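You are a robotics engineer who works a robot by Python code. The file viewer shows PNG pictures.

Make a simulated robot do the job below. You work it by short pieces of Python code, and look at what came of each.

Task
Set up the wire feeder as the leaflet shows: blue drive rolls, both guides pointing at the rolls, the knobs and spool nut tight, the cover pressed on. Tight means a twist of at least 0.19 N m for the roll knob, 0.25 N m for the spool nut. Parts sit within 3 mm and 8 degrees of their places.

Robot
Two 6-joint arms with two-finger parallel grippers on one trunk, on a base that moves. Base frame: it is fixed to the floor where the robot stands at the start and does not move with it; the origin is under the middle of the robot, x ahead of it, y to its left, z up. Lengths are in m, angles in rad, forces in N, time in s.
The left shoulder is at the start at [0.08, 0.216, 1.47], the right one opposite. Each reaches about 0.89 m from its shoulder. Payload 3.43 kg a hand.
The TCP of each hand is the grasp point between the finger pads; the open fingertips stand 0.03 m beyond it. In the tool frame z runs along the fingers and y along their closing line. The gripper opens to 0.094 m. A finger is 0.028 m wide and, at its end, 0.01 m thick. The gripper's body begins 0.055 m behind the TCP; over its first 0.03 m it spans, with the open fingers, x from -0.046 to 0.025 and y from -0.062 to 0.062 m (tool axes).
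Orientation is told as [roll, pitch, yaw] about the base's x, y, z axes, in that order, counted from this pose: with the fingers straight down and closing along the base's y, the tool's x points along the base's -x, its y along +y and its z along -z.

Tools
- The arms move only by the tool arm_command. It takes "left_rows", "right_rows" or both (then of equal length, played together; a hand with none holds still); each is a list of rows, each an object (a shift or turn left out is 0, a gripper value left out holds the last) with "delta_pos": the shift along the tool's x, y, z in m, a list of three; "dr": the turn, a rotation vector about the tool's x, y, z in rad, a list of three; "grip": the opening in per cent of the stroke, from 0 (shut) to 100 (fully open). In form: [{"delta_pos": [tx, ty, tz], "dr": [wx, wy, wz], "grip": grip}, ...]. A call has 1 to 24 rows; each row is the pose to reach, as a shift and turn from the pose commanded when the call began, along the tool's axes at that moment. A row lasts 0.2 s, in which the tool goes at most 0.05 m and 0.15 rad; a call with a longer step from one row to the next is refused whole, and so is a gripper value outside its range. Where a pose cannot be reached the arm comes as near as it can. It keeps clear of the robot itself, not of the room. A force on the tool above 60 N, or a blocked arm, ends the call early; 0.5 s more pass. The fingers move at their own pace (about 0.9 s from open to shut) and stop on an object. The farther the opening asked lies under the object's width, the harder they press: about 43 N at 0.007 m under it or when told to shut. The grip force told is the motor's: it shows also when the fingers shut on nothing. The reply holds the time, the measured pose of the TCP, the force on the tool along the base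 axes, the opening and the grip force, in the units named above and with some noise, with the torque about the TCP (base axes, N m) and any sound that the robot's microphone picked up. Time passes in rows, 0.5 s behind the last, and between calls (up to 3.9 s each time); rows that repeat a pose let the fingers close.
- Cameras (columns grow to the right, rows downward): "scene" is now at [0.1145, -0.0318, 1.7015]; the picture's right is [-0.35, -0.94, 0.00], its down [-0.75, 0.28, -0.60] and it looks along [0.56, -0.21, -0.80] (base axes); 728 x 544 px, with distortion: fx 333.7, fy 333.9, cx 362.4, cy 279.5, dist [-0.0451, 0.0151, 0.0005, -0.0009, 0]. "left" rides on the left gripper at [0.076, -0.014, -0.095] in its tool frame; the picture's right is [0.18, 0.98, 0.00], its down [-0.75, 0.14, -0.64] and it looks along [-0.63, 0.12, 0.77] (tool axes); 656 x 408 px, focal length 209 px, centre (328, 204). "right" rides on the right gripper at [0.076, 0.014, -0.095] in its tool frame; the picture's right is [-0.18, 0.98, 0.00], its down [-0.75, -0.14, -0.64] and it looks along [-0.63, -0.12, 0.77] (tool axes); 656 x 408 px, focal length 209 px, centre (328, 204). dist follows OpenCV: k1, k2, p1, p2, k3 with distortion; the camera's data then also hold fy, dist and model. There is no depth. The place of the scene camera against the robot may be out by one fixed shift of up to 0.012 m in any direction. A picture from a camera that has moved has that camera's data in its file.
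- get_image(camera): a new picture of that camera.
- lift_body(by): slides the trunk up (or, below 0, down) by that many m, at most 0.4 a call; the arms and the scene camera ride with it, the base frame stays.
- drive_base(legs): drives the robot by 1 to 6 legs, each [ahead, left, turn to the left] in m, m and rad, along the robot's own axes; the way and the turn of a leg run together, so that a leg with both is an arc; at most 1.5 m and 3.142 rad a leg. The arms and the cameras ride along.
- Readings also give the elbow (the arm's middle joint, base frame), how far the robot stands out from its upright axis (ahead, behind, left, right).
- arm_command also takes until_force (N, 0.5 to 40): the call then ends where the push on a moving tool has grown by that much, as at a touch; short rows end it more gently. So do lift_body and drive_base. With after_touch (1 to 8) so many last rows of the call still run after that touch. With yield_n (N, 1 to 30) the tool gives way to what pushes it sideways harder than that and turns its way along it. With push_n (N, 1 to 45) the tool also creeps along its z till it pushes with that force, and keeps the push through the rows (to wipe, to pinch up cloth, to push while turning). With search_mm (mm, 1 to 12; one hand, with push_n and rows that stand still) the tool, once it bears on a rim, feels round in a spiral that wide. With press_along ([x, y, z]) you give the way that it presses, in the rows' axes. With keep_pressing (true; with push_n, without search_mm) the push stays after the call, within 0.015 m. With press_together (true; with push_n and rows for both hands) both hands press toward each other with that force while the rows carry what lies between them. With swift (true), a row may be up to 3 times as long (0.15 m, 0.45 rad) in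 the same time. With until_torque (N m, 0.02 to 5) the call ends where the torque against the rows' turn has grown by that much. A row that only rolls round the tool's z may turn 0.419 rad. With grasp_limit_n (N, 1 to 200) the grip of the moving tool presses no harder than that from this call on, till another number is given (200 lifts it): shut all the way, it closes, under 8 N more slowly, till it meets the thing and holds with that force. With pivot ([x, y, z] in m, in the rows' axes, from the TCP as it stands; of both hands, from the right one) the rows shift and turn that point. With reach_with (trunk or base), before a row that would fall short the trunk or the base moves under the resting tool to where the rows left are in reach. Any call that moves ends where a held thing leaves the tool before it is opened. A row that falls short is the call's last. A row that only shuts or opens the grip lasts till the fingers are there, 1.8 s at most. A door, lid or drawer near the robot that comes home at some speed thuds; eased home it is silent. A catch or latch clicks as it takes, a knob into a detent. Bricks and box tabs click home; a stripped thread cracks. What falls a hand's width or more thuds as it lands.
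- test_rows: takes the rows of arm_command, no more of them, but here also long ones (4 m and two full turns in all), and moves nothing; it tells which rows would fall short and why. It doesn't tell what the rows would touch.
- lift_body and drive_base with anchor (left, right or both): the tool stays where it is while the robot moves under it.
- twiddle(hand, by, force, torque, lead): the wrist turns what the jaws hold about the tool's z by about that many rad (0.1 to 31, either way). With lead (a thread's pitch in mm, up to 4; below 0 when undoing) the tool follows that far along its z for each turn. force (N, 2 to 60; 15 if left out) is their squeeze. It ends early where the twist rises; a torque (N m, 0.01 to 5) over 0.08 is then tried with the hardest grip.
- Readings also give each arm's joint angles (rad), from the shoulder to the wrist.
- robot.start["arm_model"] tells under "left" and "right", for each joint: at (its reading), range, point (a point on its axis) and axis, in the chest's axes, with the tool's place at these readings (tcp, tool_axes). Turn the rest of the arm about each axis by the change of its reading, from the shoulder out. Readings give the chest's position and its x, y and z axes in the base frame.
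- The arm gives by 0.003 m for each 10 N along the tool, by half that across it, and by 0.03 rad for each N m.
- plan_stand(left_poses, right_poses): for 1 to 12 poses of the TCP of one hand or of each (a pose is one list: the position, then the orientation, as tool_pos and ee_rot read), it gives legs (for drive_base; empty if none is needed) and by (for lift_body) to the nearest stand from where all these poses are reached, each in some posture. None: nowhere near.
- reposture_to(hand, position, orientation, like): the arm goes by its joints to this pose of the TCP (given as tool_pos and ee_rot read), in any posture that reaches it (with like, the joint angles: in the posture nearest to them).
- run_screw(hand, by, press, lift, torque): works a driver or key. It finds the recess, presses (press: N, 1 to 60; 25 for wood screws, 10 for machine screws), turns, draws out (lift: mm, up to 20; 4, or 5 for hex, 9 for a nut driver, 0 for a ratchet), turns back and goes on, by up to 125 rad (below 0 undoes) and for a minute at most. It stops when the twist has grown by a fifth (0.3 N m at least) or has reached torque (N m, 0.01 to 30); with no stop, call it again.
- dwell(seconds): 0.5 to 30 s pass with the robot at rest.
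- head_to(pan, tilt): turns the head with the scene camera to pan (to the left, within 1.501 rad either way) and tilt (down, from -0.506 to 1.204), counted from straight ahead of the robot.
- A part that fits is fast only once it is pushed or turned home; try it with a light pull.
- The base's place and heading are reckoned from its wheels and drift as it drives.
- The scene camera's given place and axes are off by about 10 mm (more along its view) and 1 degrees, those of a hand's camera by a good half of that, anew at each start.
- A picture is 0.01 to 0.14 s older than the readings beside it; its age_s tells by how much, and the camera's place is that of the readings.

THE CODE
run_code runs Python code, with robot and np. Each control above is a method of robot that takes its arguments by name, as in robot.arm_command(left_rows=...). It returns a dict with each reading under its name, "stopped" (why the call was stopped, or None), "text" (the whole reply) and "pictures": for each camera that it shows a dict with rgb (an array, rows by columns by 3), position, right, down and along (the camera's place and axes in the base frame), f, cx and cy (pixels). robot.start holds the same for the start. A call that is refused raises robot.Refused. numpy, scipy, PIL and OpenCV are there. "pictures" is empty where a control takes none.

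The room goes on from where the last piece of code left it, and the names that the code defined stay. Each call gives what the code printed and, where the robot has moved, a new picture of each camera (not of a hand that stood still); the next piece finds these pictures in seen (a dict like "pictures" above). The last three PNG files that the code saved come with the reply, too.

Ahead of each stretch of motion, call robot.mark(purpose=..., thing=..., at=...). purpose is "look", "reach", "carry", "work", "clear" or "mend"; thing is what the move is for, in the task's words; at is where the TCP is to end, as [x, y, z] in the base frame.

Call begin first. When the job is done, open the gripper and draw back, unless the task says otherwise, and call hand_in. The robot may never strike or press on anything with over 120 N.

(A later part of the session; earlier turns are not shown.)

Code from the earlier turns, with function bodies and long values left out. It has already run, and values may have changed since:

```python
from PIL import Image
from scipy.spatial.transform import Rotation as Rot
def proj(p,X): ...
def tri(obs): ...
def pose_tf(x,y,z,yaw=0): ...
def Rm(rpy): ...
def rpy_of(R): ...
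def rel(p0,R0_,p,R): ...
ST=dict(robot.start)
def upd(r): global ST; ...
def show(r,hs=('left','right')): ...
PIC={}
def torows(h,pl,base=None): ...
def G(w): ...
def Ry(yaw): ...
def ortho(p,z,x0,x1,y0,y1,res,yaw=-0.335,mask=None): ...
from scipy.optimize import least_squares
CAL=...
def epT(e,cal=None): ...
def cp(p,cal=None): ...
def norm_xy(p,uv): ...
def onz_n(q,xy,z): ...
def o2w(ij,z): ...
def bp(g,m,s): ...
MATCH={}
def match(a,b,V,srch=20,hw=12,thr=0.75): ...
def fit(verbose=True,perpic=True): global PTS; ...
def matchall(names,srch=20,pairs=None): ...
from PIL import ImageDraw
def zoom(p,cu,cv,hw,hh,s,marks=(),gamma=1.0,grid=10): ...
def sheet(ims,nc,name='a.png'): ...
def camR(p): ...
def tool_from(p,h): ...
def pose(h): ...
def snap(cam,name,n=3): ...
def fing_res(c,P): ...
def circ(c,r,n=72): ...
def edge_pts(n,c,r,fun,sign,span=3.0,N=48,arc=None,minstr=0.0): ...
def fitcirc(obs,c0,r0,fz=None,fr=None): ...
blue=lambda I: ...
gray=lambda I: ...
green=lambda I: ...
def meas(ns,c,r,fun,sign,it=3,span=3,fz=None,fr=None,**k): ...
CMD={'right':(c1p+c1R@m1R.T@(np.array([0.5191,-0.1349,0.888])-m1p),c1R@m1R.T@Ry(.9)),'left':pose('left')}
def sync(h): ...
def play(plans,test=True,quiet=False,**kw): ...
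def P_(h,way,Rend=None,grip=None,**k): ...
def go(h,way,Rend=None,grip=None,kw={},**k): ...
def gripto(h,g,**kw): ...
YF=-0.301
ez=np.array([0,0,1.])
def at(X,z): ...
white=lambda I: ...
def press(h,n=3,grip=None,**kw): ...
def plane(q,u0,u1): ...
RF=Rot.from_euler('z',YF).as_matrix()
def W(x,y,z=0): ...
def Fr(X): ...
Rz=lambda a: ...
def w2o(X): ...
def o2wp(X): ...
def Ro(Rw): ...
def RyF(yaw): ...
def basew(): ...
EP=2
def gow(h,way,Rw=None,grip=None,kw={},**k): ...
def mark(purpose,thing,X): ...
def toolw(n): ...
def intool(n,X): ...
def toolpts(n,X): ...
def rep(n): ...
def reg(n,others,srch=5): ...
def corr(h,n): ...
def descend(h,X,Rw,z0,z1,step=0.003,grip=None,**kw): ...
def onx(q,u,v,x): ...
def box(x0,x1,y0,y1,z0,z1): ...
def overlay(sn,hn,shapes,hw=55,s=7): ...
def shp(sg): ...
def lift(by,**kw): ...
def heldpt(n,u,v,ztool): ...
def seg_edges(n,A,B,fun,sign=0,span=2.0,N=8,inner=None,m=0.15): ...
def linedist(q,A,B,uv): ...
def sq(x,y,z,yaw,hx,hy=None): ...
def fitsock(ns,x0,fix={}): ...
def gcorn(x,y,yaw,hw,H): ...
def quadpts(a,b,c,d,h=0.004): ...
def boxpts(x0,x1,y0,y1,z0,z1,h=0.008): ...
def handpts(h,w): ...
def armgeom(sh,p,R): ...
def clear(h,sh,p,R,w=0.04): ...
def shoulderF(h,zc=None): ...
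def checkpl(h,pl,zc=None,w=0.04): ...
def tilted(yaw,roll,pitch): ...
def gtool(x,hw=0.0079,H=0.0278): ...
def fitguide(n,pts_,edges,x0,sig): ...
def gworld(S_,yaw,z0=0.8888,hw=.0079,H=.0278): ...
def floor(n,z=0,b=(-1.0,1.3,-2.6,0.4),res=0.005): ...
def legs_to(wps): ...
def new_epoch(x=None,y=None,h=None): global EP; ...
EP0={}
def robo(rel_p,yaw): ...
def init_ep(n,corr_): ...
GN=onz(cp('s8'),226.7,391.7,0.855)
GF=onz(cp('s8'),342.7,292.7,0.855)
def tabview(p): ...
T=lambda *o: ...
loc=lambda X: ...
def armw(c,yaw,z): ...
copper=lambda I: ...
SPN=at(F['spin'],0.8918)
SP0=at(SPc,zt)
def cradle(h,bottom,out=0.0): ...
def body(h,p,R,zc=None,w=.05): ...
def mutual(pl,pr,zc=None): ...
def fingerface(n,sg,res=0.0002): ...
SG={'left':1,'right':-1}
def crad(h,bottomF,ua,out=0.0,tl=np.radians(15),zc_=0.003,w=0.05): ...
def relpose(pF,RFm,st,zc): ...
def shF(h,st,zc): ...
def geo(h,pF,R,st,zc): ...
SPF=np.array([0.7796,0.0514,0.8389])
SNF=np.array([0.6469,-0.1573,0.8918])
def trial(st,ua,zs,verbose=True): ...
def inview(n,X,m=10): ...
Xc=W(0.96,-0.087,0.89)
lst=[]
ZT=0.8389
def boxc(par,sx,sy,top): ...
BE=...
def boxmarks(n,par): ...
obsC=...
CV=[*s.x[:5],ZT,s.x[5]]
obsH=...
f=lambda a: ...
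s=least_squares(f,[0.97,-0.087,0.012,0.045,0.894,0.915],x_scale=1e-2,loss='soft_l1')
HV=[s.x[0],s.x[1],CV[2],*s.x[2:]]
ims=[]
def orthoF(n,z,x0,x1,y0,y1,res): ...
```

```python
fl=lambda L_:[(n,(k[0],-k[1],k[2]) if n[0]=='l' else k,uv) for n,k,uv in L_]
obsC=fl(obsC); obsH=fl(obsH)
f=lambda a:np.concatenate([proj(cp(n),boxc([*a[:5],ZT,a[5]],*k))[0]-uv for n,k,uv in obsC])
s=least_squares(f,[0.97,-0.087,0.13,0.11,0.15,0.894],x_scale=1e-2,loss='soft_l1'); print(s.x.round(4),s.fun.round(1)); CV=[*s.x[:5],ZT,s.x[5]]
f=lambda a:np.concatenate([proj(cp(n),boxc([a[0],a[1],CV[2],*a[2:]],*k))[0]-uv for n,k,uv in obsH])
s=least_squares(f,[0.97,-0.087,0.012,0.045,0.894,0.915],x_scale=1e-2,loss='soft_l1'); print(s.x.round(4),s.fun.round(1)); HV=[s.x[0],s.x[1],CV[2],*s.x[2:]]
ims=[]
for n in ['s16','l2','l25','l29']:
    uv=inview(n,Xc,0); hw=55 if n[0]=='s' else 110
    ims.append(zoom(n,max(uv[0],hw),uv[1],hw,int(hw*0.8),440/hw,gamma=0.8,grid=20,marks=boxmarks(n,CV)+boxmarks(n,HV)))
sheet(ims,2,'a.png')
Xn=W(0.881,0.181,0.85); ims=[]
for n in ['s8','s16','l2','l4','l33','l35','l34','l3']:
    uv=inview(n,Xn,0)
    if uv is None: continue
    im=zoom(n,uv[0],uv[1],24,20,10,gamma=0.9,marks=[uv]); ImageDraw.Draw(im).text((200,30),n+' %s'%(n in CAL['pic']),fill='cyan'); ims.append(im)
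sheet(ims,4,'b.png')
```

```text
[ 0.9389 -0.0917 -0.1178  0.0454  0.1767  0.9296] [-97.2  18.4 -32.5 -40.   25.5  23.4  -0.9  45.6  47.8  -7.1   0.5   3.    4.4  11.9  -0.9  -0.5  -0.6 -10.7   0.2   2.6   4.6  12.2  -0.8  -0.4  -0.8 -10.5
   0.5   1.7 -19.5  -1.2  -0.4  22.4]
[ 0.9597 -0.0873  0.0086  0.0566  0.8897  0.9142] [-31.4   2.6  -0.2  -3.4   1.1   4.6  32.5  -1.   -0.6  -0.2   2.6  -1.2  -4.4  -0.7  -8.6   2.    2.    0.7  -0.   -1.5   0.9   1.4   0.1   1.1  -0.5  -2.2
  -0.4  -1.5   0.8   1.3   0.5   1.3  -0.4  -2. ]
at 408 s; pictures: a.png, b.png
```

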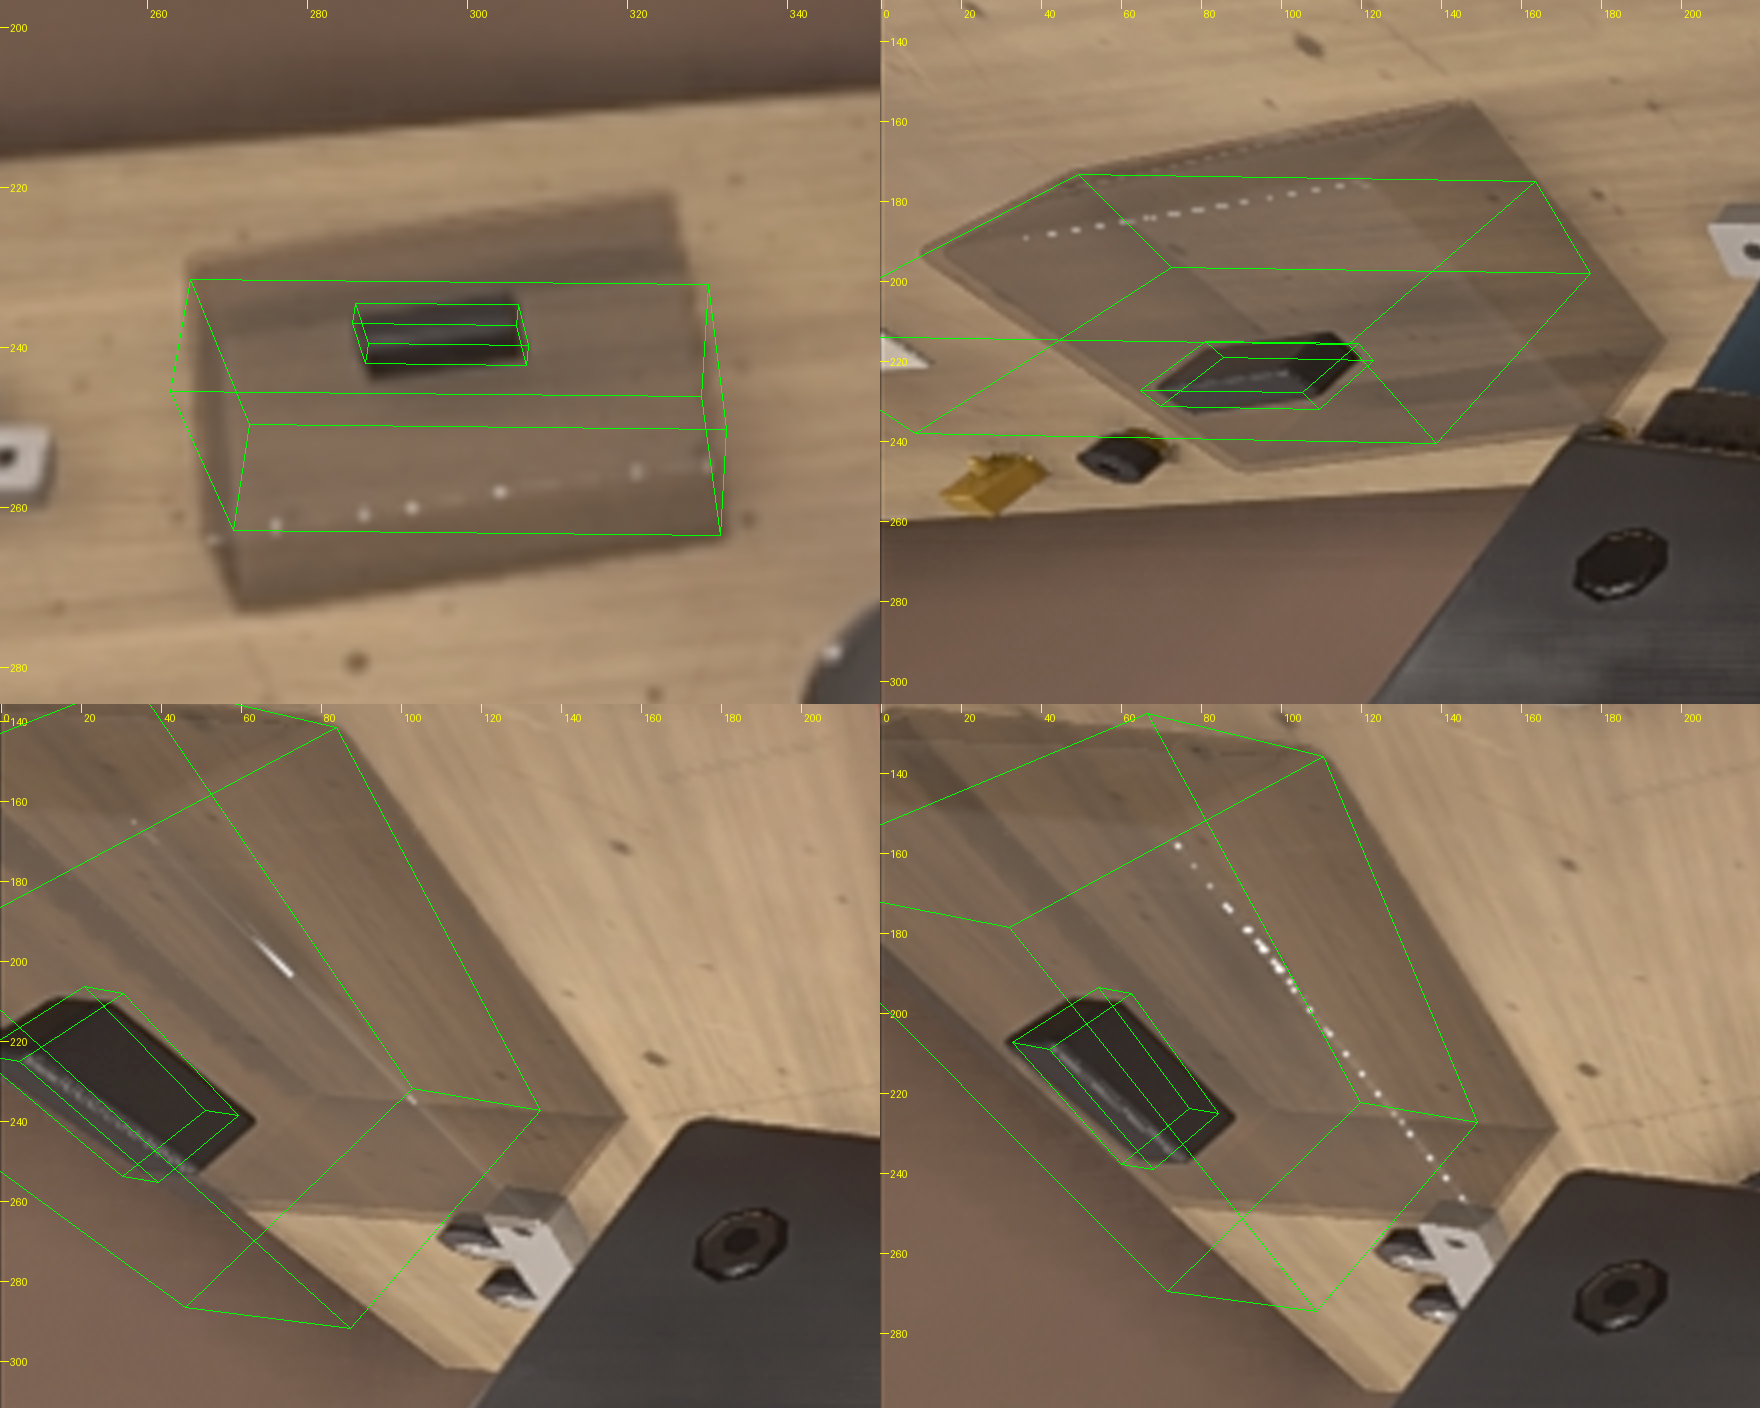

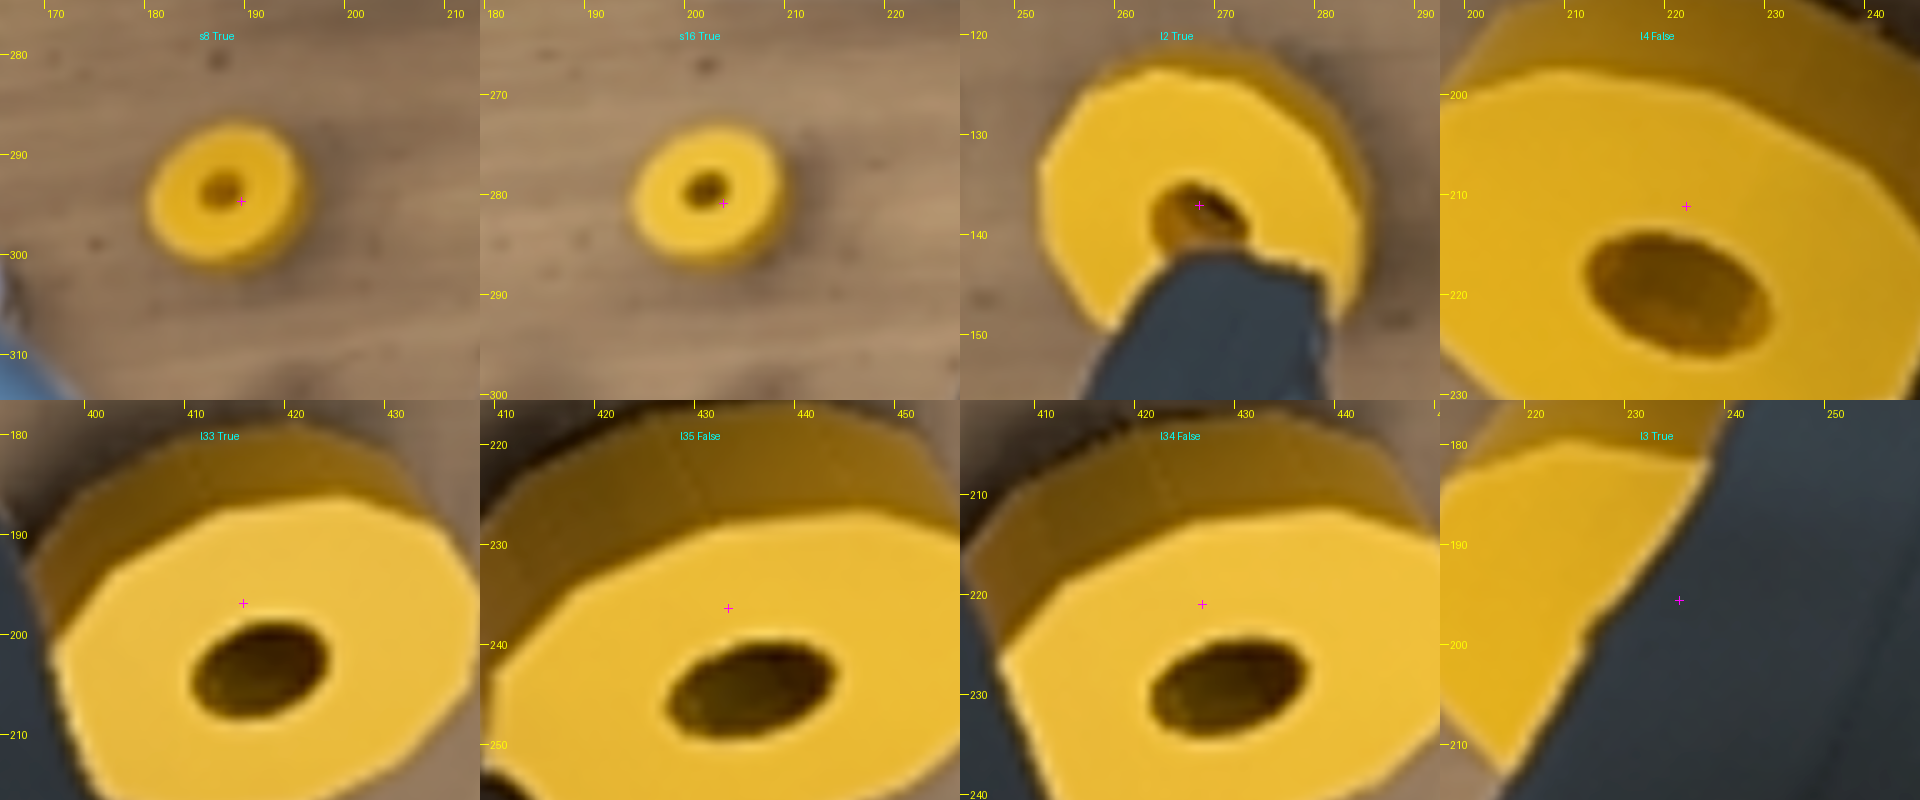

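```python
KS=[(a,b,t) for a in(-1,1) for b in(-1,1) for t in(0,1)]
def relabel(obs,par): return [(n,min(KS,key=lambda k:np.linalg.norm(proj(cp(n),boxc(par,*k))[0]-uv)),uv) for n,_,uv in obs]
CV=[0.96,-0.087,0.14,0.125,0.18,ZT,0.89]
for it in range(3):
    obsC=relabel(obsC,CV)
    f=lambda a:np.concatenate([proj(cp(n),boxc([*a[:5],ZT,a[5]],*k))[0]-uv for n,k,uv in obsC])
    s=least_squares(f,CV[:5]+[CV[6]],x_scale=1e-2,loss='soft_l1'); CV=[*s.x[:5],ZT,s.x[5]]
print(s.x.round(4),s.fun.round(1))
HV=[CV[0],CV[1],CV[2],0.014,0.054,CV[6],CV[6]+0.018]
for it in range(3):
    obsH=relabel(obsH,HV)
    f=lambda a:np.concatenate([proj(cp(n),boxc([a[0],a[1],CV[2],*a[2:]],*k))[0]-uv for n,k,uv in obsH])
    s=least_squares(f,HV[:2]+HV[3:],x_scale=1e-2,loss='soft_l1'); HV=[s.x[0],s.x[1],CV[2],*s.x[2:]]
print(s.x.round(4),s.fun.round(1))
ims=[]
for n in ['s16','l2','l25','l29']:
    uv=inview(n,Xc,0); hw=55 if n[0]=='s' else 110
    ims.append(zoom(n,max(uv[0],hw),uv[1],hw,int(hw*0.8),440/hw,gamma=0.8,grid=20,marks=boxmarks(n,CV)+boxmarks(n,HV)))
sheet(ims,2,'a.png')
NT=T(('s8',187.7,293.7),('s16',202.1,279.6),('l2',268.5,139.5),('l33',417.6,203.6),('l4',221.4,220),('l35',435.7,244.5))
print(NT); NT=NT[0] if isinstance(NT,tuple) else NT; print(Fr(NT))
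sheet([orthoF(n,NT[2],0.845,0.92,0.145,0.22,0.00016) for n in ['l2','l33','l4','l35']],4,'b.png')
```

```text
[ 0.9588 -0.0871  0.0754  0.1207  0.1758  0.888 ] [ 0.2 -0.4  0.3  0.2  0.4 -0.   0.2 -0.2 -0.6 -0.1  0.3  0.5 -0.2 -0.1  0.  -0.4  0.2 -0.3  0.1 -0.3 -0.4 -0.   0.1 -0.3  0.4 -0.   0.  -0.2  0.9  0.2 -0.2
 -0.1]
[ 0.9585 -0.0871  0.0127  0.0533  0.8917  0.9117] [-0.3 -0.1 -0.1 -0.5 -0.2  0.  -0.1 -0.2  2.3  0.5 -0.4  0.1  0.3  0.  -0.6  0.1  0.1  0.1  0.3  0.3 -0.   0.2 -0.3  0.1  0.2 -0.1  0.   0.4 -0.1  0.2  0.1
  0.3  0.4  0.1]
(array([ 0.8959, -0.0866,  0.8575]), [array([ 0.1, -0.1]), array([ 0.1, -0. ]), array([0.2, 0.1]), array([-0.2, -0.1]), array([-0.7, -1.4]), array([-0. ,  0.9])])
[0.8813 0.1829 0.8575]
at 408 s; pictures: a.png, b.png
```

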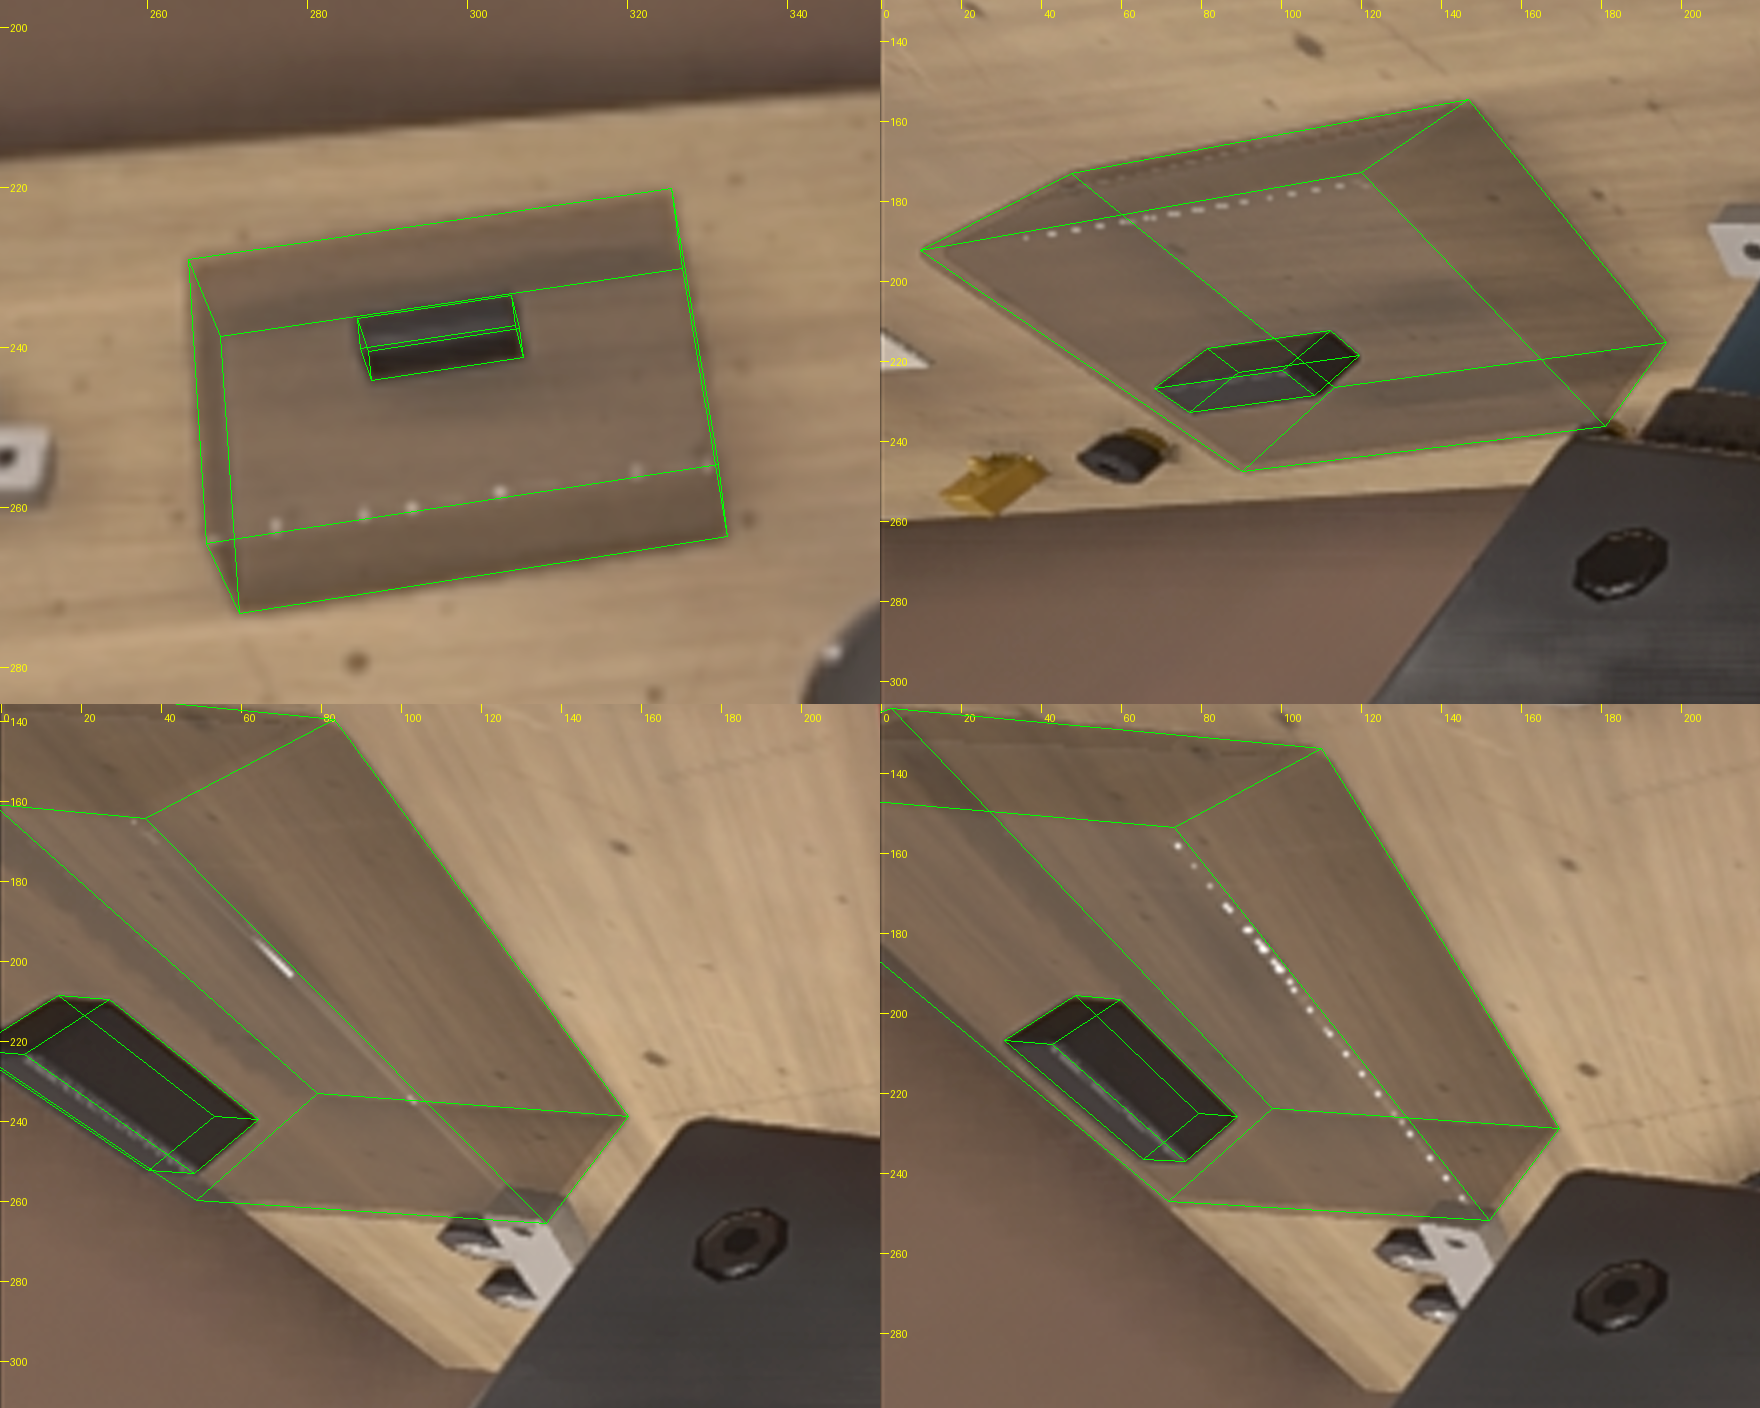

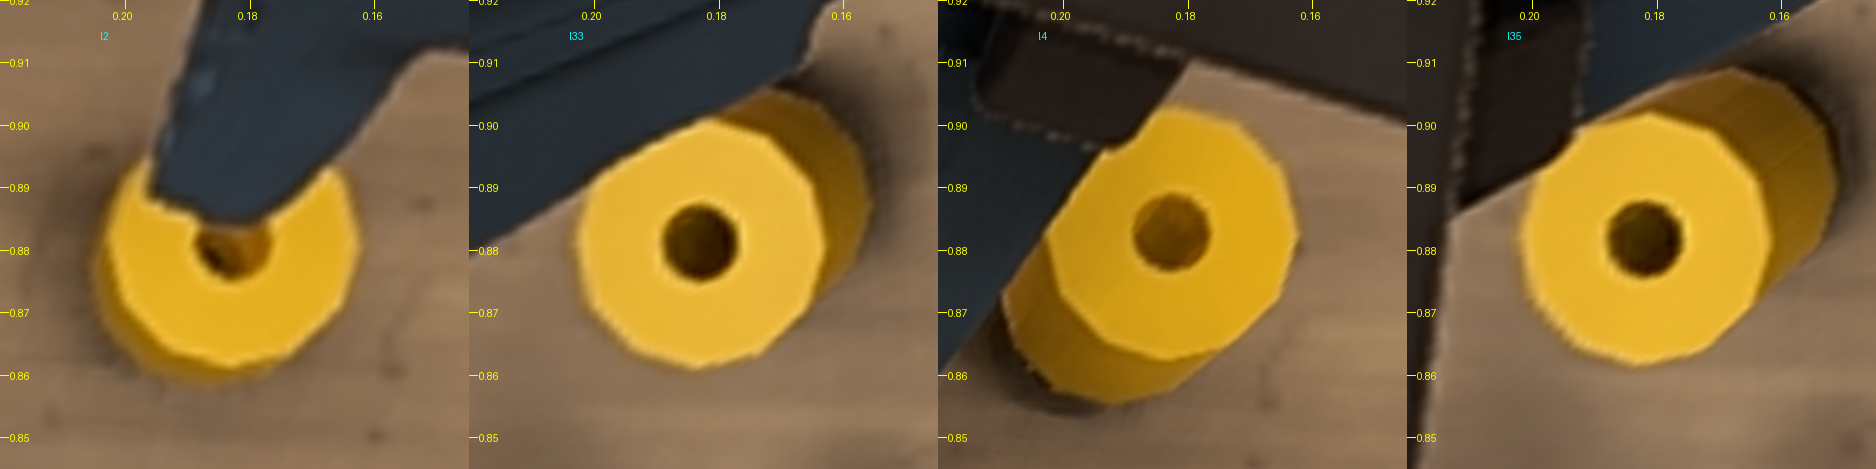

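```python
NTF=np.array([0.8813,0.1829,0.8575]); CVF=np.array([0.9587,-0.0871,0.924]); SEAT=np.array([0.656,-0.3238,0.974])
RV=lambda yaw: Ry(yaw)
def tr2(h,seq,st):
    pl=[(*relpose(p,R,st,z),None) for p,R,z in seq]
    t=robot.test_rows(**{h+'_rows':torows(h,pl,CMD[h])})['text']; return 'ok' if 'every row' in t else t[:150]
for st in [(0.25,-0.06,0),(0.26,-0.08,0),(0.27,-0.10,0),(0.26,-0.12,0.05),(0.27,-0.06,-0.08)]:
    print('==',st); print(trial(st,np.pi/2+st[2],(1.468,1.498,1.43),False)[:200])
    g=lambda h,p,R,z:(lambda a:None if a is None else (float(a[0]),float(a[1])))(geo(h,p,R,st,z))
    print(' spool pick',[g(h,*crad(h,SPF,np.pi/2+st[2]),1.468) for h in SG],'over spindle',[g(h,*crad(h,at(SNF,0.96),np.pi/2+st[2]),1.498) for h in SG])
    print(' nut',[(z,g('left',at(NTF,0.871),RV(0),z),g('left',at(SNF,0.99),RV(0),z)) for z in (1.44,1.46)], tr2('left',[(at(NTF,0.95),RV(-1),1.455),(at(NTF,0.871),RV(-1),1.455),(at(SNF,0.99),RV(-1),1.455),(at(SNF,0.965),RV(-1),1.455)],st))
    for h in SG:
        zc=next((z for z in np.arange(1.5,1.1,-0.01) if geo(h,CVF,RV(0),st,z) is not None and geo(h,CVF,RV(0),st,z)[0]<0.675),None)
        print(' cover',h,zc and round(zc,2),g(h,at(SEAT,1.022),RV(0),1.505), zc and tr2(h,[(CVF,RV(-1.5),zc),(np.array([0.78,-0.2,1.022]),RV(-1.57),1.505),(at(SEAT,1.022),RV(-1.57),1.505),(SEAT,RV(-1.57),1.505)],st))
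```

```text
== (0.25, -0.06, 0)
every row is in reach
 spool pick [(0.595, 1.53), (0.633, 1.33)] over spindle [(0.48, 1.73), (0.436, 1.87)]
 nut [(1.44, (0.661, 1.38), (0.509, 1.98)), (1.46, (0.672, 1.27), (0.518, 1.92))] ok
 cover left 1.15 (0.643, 1.61) left hand would fall short: row 1, 2, 3, 4 (row 1: joint 5 at its end (1 is at the shoulder); short by 0.345 m and 0.367 rad; no clear posture reaches
 cover right 1.28 (0.431, 1.96) ok
== (0.26, -0.08, 0)
every row is in reach
 spool pick [(0.588, 1.55), (0.633, 1.32)] over spindle [(0.466, 1.74), (0.429, 1.86)]
 nut [(1.44, (0.654, 1.41), (0.49, 2.0)), (1.46, (0.665, 1.32), (0.5, 1.94))] ok
 cover left 1.27 (0.623, 1.68) left hand would fall short: row 3, 4 (row 3: the arm would meet the other arm; short by 0.121 m and 0.0 rad; no clear posture reaches the last pose fr
 cover right 1.29 (0.422, 1.96) ok
== (0.27, -0.1, 0)
every row is in reach
 spool pick [(0.582, 1.57), (0.634, 1.3)] over spindle [(0.451, 1.76), (0.424, 1.84)]
 nut [(1.44, (0.647, 1.44), (0.472, 2.02)), (1.46, (0.659, 1.35), (0.483, 1.96))] ok
 cover left 1.33 (0.604, 1.73) left hand would fall short: row 3, 4 (row 3: the arm would meet the other arm; short by 0.121 m and 0.0 rad; no clear posture reaches the last pose fr
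 cover right 1.3 (0.413, 1.96) ok
== (0.26, -0.12, 0.05)
every row is in reach
 spool pick [(0.595, 1.55), (0.644, 1.28)] over spindle [(0.456, 1.76), (0.429, 1.84)]
 nut [(1.44, (0.667, 1.35), (0.477, 2.01)), (1.46, (0.678, 1.23), (0.487, 1.95))] ok
 cover left 1.28 (0.603, 1.73) left hand would fall short: row 3, 4 (row 3: the arm would meet the other arm; short by 0.118 m and 0.0 rad; no clear posture reaches the last pose fr
 cover right 1.28 (0.413, 1.96) ok
== (0.27, -0.06, -0.08)
every row is in reach
 spool pick [(0.574, 1.59), (0.627, 1.32)] over spindle [(0.459, 1.75), (0.428, 1.85)]
 nut [(1.44, (0.631, 1.5), (0.482, 2.01)), (1.46, (0.643, 1.42), (0.492, 1.95))] ok
 cover left 1.35 (0.62, 1.69) left hand would fall short: row 3, 4 (row 3: the arm would meet the other arm; short by 0.111 m and 0.0 rad; no clear posture reaches the last pose fr
 cover right 1.28 (0.429, 1.96) ok
at 408 s; pictures: scene
```

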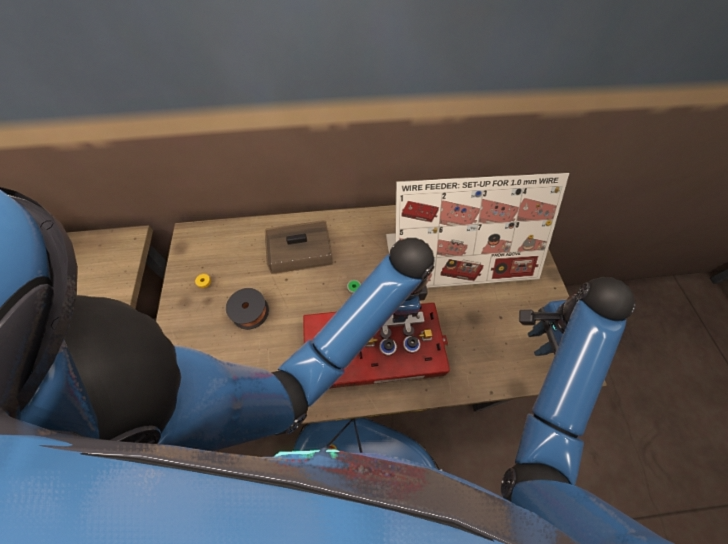

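```python
STN=(0.265,-0.08,0.0)
c,hd=basew(); cF=Fr(c); hF=hd-YF; print(cF,hF)
for h in SG:
    pr_=Rz(-hF)@(Fr(o2wp(CMD[h][0]))-cF); print(h,pr_,[ (cF+(np.array([STN[0],STN[1],0])-cF)*t+Rz(hF*(1-t))@pr_).round(3)[:2].tolist() for t in np.linspace(0,1,7)])
L=legs_to([STN]); print(L)
mark('reach','spool',W(*crad('left',SPF,np.pi/2)[0]))
r=upd(robot.drive_base(legs=L)); show(r)
new_epoch(*STN); snap('scene','s19'); snap('left','l40'); snap('right','r24')
```

```text
[ 0.2895 -0.1873  0.    ] -0.4839320154832009
left [0.4196 0.0673 0.99  ] [[0.692, -0.323], [0.698, -0.272], [0.701, -0.221], [0.701, -0.169], [0.698, -0.117], [0.693, -0.065], [0.685, -0.013]]
right [ 0.4583 -0.2475  0.99  ] [[0.58, -0.62], [0.61, -0.577], [0.638, -0.532], [0.663, -0.484], [0.686, -0.434], [0.706, -0.381], [0.723, -0.328]]
[[-0.050003784918891736, 0.09921925992065503, 0.4839320154832009]]
t 410.2 stopped: None
  left pos [0.6978, -0.2168, 0.9851] rot [0.003, 0.002, -1.391] F [-0.7, 0.2, -0.5] T [-0.02, -0.02, 0.01] w 0.0315 grip 0.1 q [-0.41, 0.063, 0.0, 1.885, -0.003, -1.946, -0.681]
  right pos [0.6425, -0.5299, 0.9894] rot [-0.001, 0.005, -1.39] F [-0.6, 0.2, -0.5] T [0.0, 0.02, 0.01] w 0.0321 grip 0.1 q [0.084, 0.099, 0.0, 1.857, 0.0, -1.958, 1.007]
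  base [0.2782, -0.1565, -0.305] chest [0.2764, -0.1588, 1.4676]
at 410 s; pictures: scene, right, left
```

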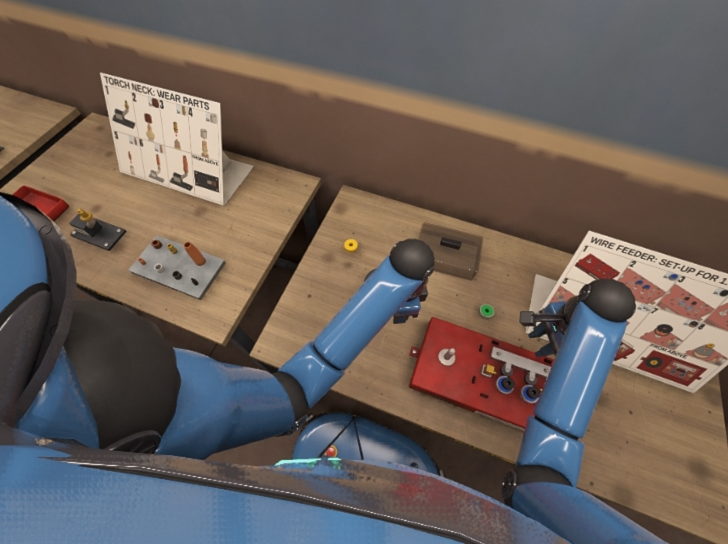

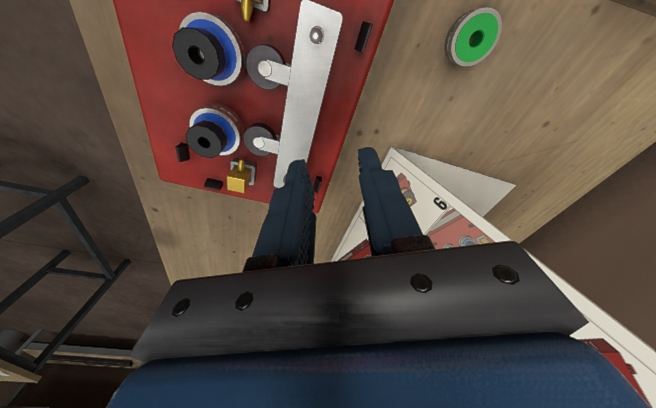

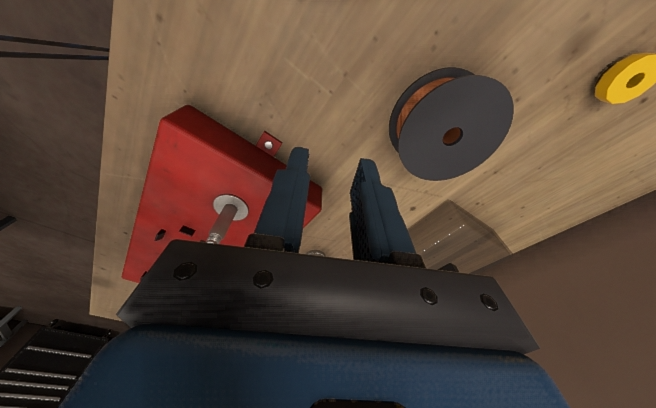

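```python
print(proj(cp('s19'),np.array([NT,GN])))
init_ep('s19',[(NT,(350.5,244.7)),(GN,(487,310.5))])
reg('s19',['s8','s0','s16'],10)
reg('l40',['s19','s16','l2','l33','l32'],8)
reg('r24',['s19','s16','l39','l7','r13','l16'],8)
for h in SG: sync(h)
c,hd=basew(); print(Fr(c),hd-YF)
rep('l40'); rep('r24'); print(Fr(corr('left','l40')),Fr(corr('right','r24')))
u_=proj(cp('l40'),at(SP0,ZT+0.045))[0]
sheet([zoom('l40',450,125,80,70,6,marks=[proj(cp('l40'),circ(at(SP0,ZT+0.045),0.05)),proj(cp('l40'),circ(at(SP0,ZT+0.045),0.0089)),proj(cp('l40'),circ(at(SP0,ZT),0.05))]),
 zoom('l40',225,220,40,35,12,marks=[proj(cp('l40'),circ(SPN,0.017)),proj(cp('l40'),circ(SPN,0.008)),proj(cp('l40'),circ(at(SPN,0.947),0.006)),proj(cp('l40'),circ(at(SPN,0.9368),0.008))])],2,'a.png')
```

```text
[[352.9528 243.7137]
 [351.1397 343.0414]]
[-0.1011  0.5693 -1.0764] [ 19.7  12.2 -18.8  -7.9]
s19 matches [0, 0, 0] corr None zt 0.8389
l40 matches [28, 0, 0, 0, 0] corr [-0.0001  0.0001 -0.0001 -0.0004  0.0002  0.0004] zt 0.8389
r24 matches [30, 0, 0, 0, 0, 0] corr [-0.0002  0.0002 -0.0003 -0.0005  0.0001 -0.0007] zt 0.8389
[ 0.3126 -0.0663  0.    ] -0.00595706060513318
l40 tool F [0.7313 0.0014 0.9865] rpy F [ 0.0069  0.003  -1.0908]
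r24 tool F [ 0.7708 -0.3148  0.9904] rpy F [-0.0013  0.0031 -1.0912]
[-0.0002  0.0001 -0.0002] [ 0.0001  0.     -0.0004]
at 410 s; pictures: a.png
```

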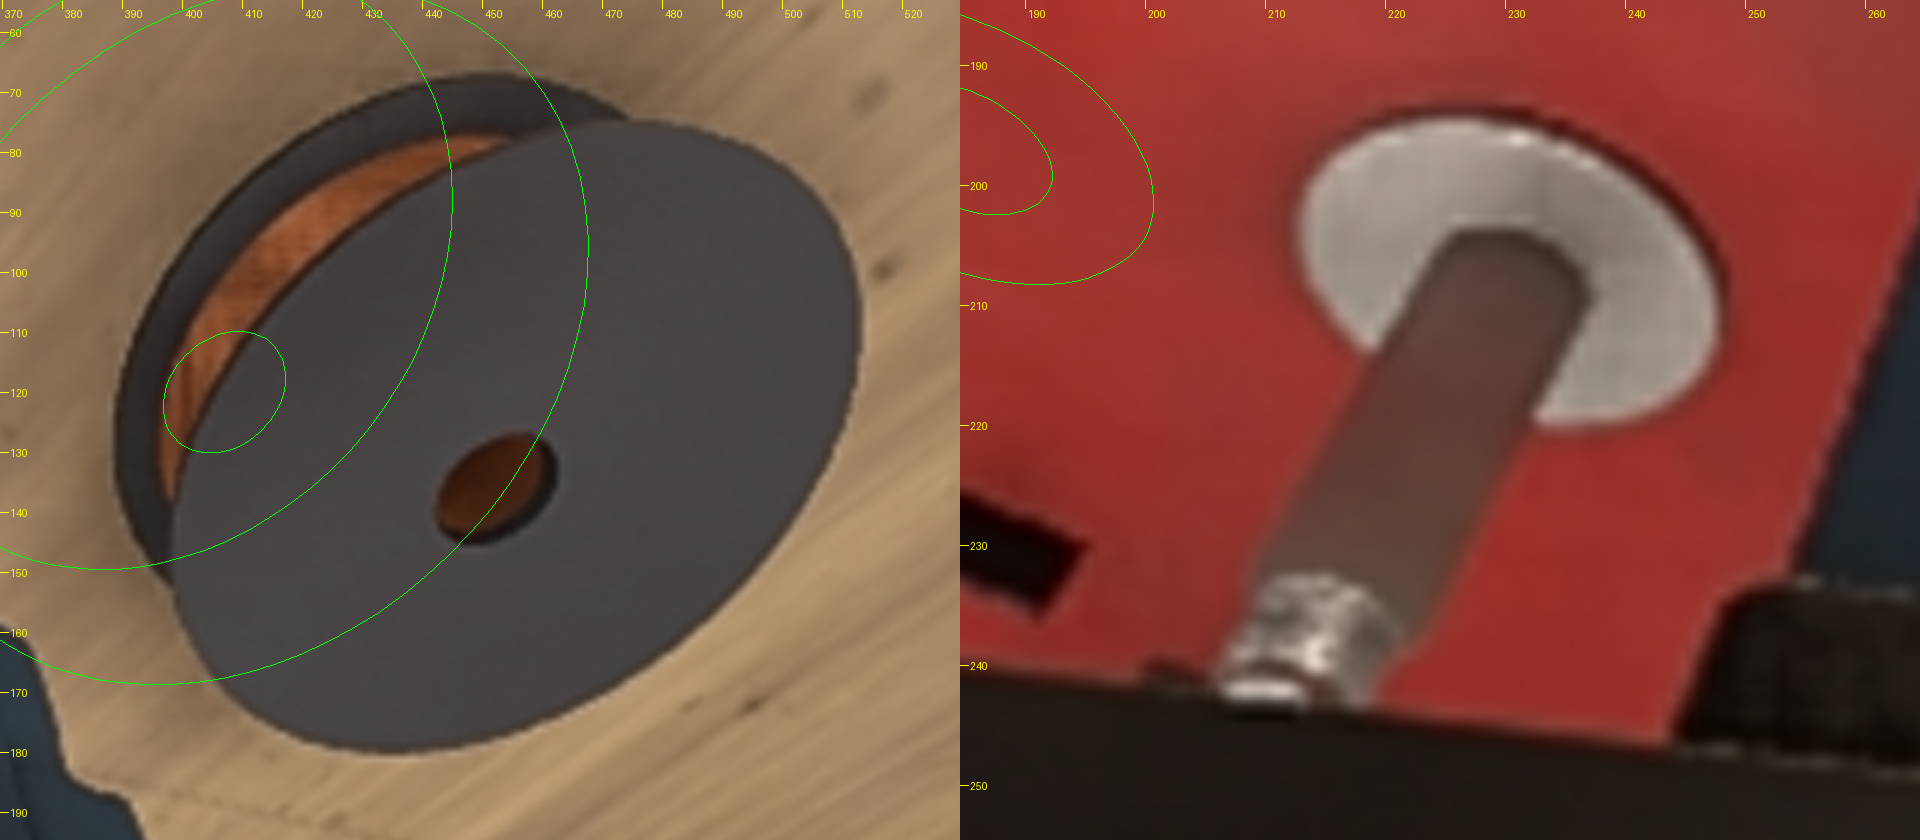

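```python
CAL['ep'][EP]=EP0[EP].copy()
for k in [k for k in MATCH if any(n in k for n in ('s19','l40','r24'))]: del MATCH[k]
for n in ('s19','l40','r24'): CAL['pic'].pop(n,None)
print(proj(cp('s19'),np.array([NT,GF])))
init_ep('s19',[(NT,(350.5,244.7)),(GF,(487,310.5))])
reg('s19',['s8','s0','s16'],10)
reg('l40',['s19','s16','l2','l33','l32'],8)
reg('r24',['s19','s16','l39','l7','r13','l16'],8)
for h in SG: sync(h)
c,hd=basew(); print(Fr(c),hd-YF)
rep('l40'); rep('r24'); print(Fr(corr('left','l40')),Fr(corr('right','r24')))
sheet([zoom('l40',450,125,80,70,6,marks=[proj(cp('l40'),circ(at(SP0,ZT+0.045),0.05)),proj(cp('l40'),circ(at(SP0,ZT+0.045),0.0089)),proj(cp('l40'),circ(at(SP0,ZT),0.05))]),
 zoom('l40',225,220,40,35,12,marks=[proj(cp('l40'),circ(SPN,0.017)),proj(cp('l40'),circ(SPN,0.008)),proj(cp('l40'),circ(at(SPN,0.947),0.006)),proj(cp('l40'),circ(at(SPN,0.9368),0.008))])],2,'a.png')
```

```text
[[353.0176 243.7281]
 [488.6976 311.9326]]
[-0.0515  0.0033 -0.0155] [-0.1 -0.1  0.1  0. ]
s19 matches [80, 67, 73] corr [ 0.      0.0002  0.0003 -0.     -0.0007  0.0004] zt 0.8389
l40 matches [52, 30, 11, 38, 20] corr [-0.0002  0.0003 -0.0002 -0.0002  0.0004  0.0002] zt 0.8389
r24 matches [33, 26, 23, 21, 19, 18] corr [-0.0004  0.0003 -0.0003  0.0001  0.001  -0.0007] zt 0.8389
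[ 0.2659 -0.0796  0.    ] -0.013003755659703797
l40 tool F [ 0.6851 -0.0148  0.9867] rpy F [ 0.0068  0.0031 -1.0974]
r24 tool F [ 0.7223 -0.3312  0.9905] rpy F [-0.0005  0.0036 -1.0976]
[-0.0002  0.0002 -0.0004] [ 0.0003  0.     -0.0004]
at 410 s; pictures: a.png
```

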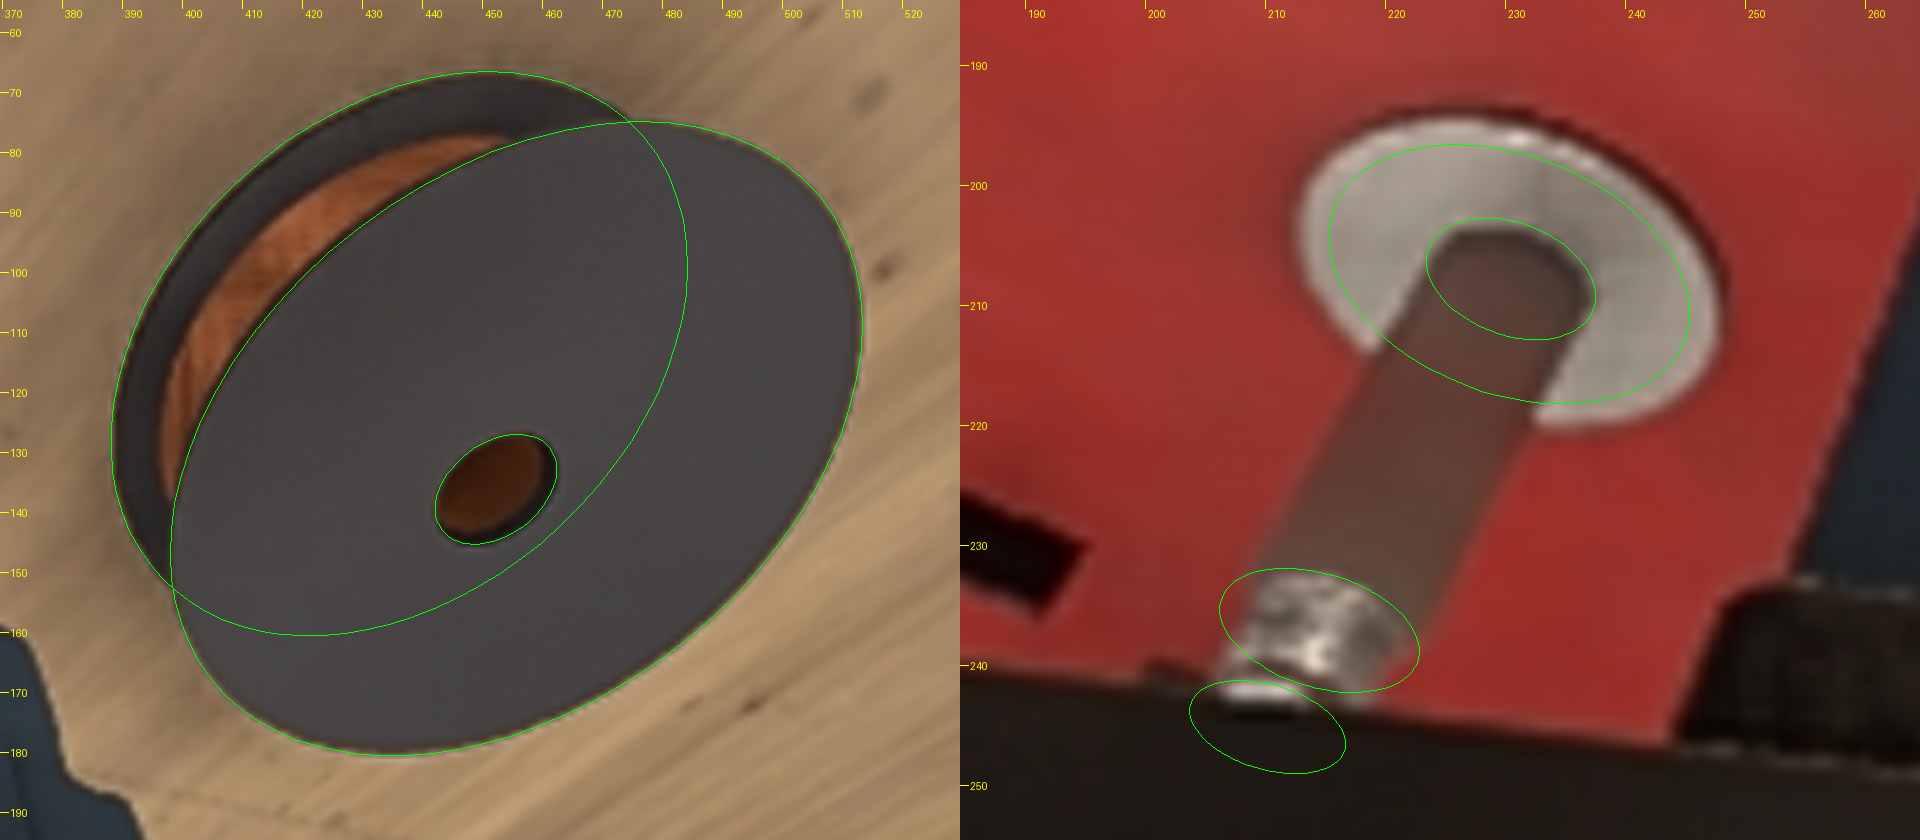

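```python
AM=robot.start['arm_model']
def fk(h,q):
    m=AM[h]; R=np.eye(3); t=np.zeros(3)
    for i in range(7):
        ax=np.array(m['axis'][i],float)
        if not ax.any(): continue
        Ri=Rot.from_rotvec(ax/np.linalg.norm(ax)*(q[i]-m['at'][i])).as_matrix(); p=np.array(m['point'][i])
        t=t+R@(p-Ri@p); R=R@Ri
    return R@np.array(m['tcp'])+t, R@np.array(m['tool_axes']).T
def ikseq(h,pl,dz=0.0,q0=None):
    C=np.array(ST['chest axes']).T; c=np.array(ST['chest position'])+[0,0,dz]; q=np.array(ST[h+'_joint angles'] if q0 is None else q0,float); out=[]
    for p,R,*_ in pl:
        pc=C.T@(p-c); Rc=C.T@R
        def f(x):
            a,B=fk(h,np.insert(x,2,0)); return np.r_[a-pc,0.2*Rot.from_matrix(B@Rc.T).as_rotvec()]
        s=least_squares(f,np.delete(q,2)); q=np.insert(s.x,2,0); out.append(np.r_[q,np.abs(s.fun).max()])
    return np.array(out)
print(ikseq('right',[CMD['right']]).round(3),ST['right_joint angles'])
def F2o(p,R): return w2o(RF@np.asarray(p)),Ro(RF@R)
for ua in (np.pi/2,np.pi/2-0.15,np.pi/2-0.3):
  for h in SG:
    p,R=F2o(*crad(h,SPF+[0,0,0.06],ua,0.015)); pl=P_(h,[p],R)
    q=ikseq(h,pl); q1=ikseq(h,[F2o(*crad(h,SPF,ua))],0,q[-1,:7]); q2=ikseq(h,[F2o(*crad(h,b,ua)) for b in (at(SPF,0.96),at(SNF,0.96))],0.03,q1[-1,:7])
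    print(round(ua,2),h,len(pl),'max|q|',np.abs(q).max(0).round(2),'\n   ',q1.round(2),q2.round(2).tolist())
```

```text
[[ 0.078  0.103  0.     1.852  0.001 -1.957  1.011  0.   ]] [0.084, 0.099, 0.0, 1.857, 0.0, -1.958, 1.007]
1.57 left 6 max|q| [0.36 0.22 0.   1.87 0.27 1.92 1.62 0.  ] 
    [[ 0.08  0.23  0.    1.32  0.26 -1.56 -1.64  0.  ]] [[0.08, 0.23, 0.0, 1.6, 0.27, -1.84, -1.57, 0.0], [-0.53, -0.0, 0.0, 1.89, 0.23, -1.75, -0.98, 0.0]]
1.57 right 23 max|q| [0.48 0.39 0.   1.85 0.23 1.95 1.09 0.  ] 
    [[-0.51  0.44  0.    1.    0.23 -1.32 -1.12  0.  ]] [[-0.51, 0.41, 0.0, 1.33, 0.23, -1.62, -1.05, 0.0], [-0.11, -0.12, 0.0, 2.02, 0.27, -1.86, -1.39, 0.0]]
1.42 left 7 max|q| [0.37 0.28 0.   1.87 0.26 1.93 1.77 0.  ] 
    [[ 0.07  0.28  0.    1.25  0.26 -1.58 -1.79  0.  ]] [[0.07, 0.27, 0.0, 1.54, 0.27, -1.86, -1.71, 0.0], [-0.51, 0.04, 0.0, 1.84, 0.25, -1.78, -1.14, 0.0]]
1.42 right 22 max|q| [0.5  0.34 0.   1.85 0.21 1.95 0.98 0.  ] 
    [[-0.53  0.39  0.    1.08  0.21 -1.31 -0.94  0.  ]] [[-0.53, 0.37, 0.0, 1.4, 0.2, -1.6, -0.88, 0.0], [-0.12, -0.16, 0.0, 2.06, 0.26, -1.82, -1.24, 0.0]]
1.27 left 8 max|q| [0.37 0.33 0.   1.87 0.25 1.93 1.91 0.  ] 
    [[ 0.06  0.33  0.    1.17  0.25 -1.59 -1.93  0.  ]] [[0.06, 0.32, 0.0, 1.48, 0.26, -1.88, -1.85, 0.0], [-0.5, 0.08, 0.0, 1.79, 0.27, -1.81, -1.29, 0.0]]
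1.27 right 20 max|q| [0.53 0.3  0.   1.85 0.18 1.95 0.98 0.  ] 
    [[-0.55  0.35  0.    1.14  0.18 -1.3  -0.76  0.  ]] [[-0.55, 0.34, 0.0, 1.45, 0.17, -1.59, -0.71, 0.0], [-0.14, -0.21, 0.0, 2.1, 0.24, -1.77, -1.08, 0.0]]
at 410 s; pictures: none, as the robot has not moved
```

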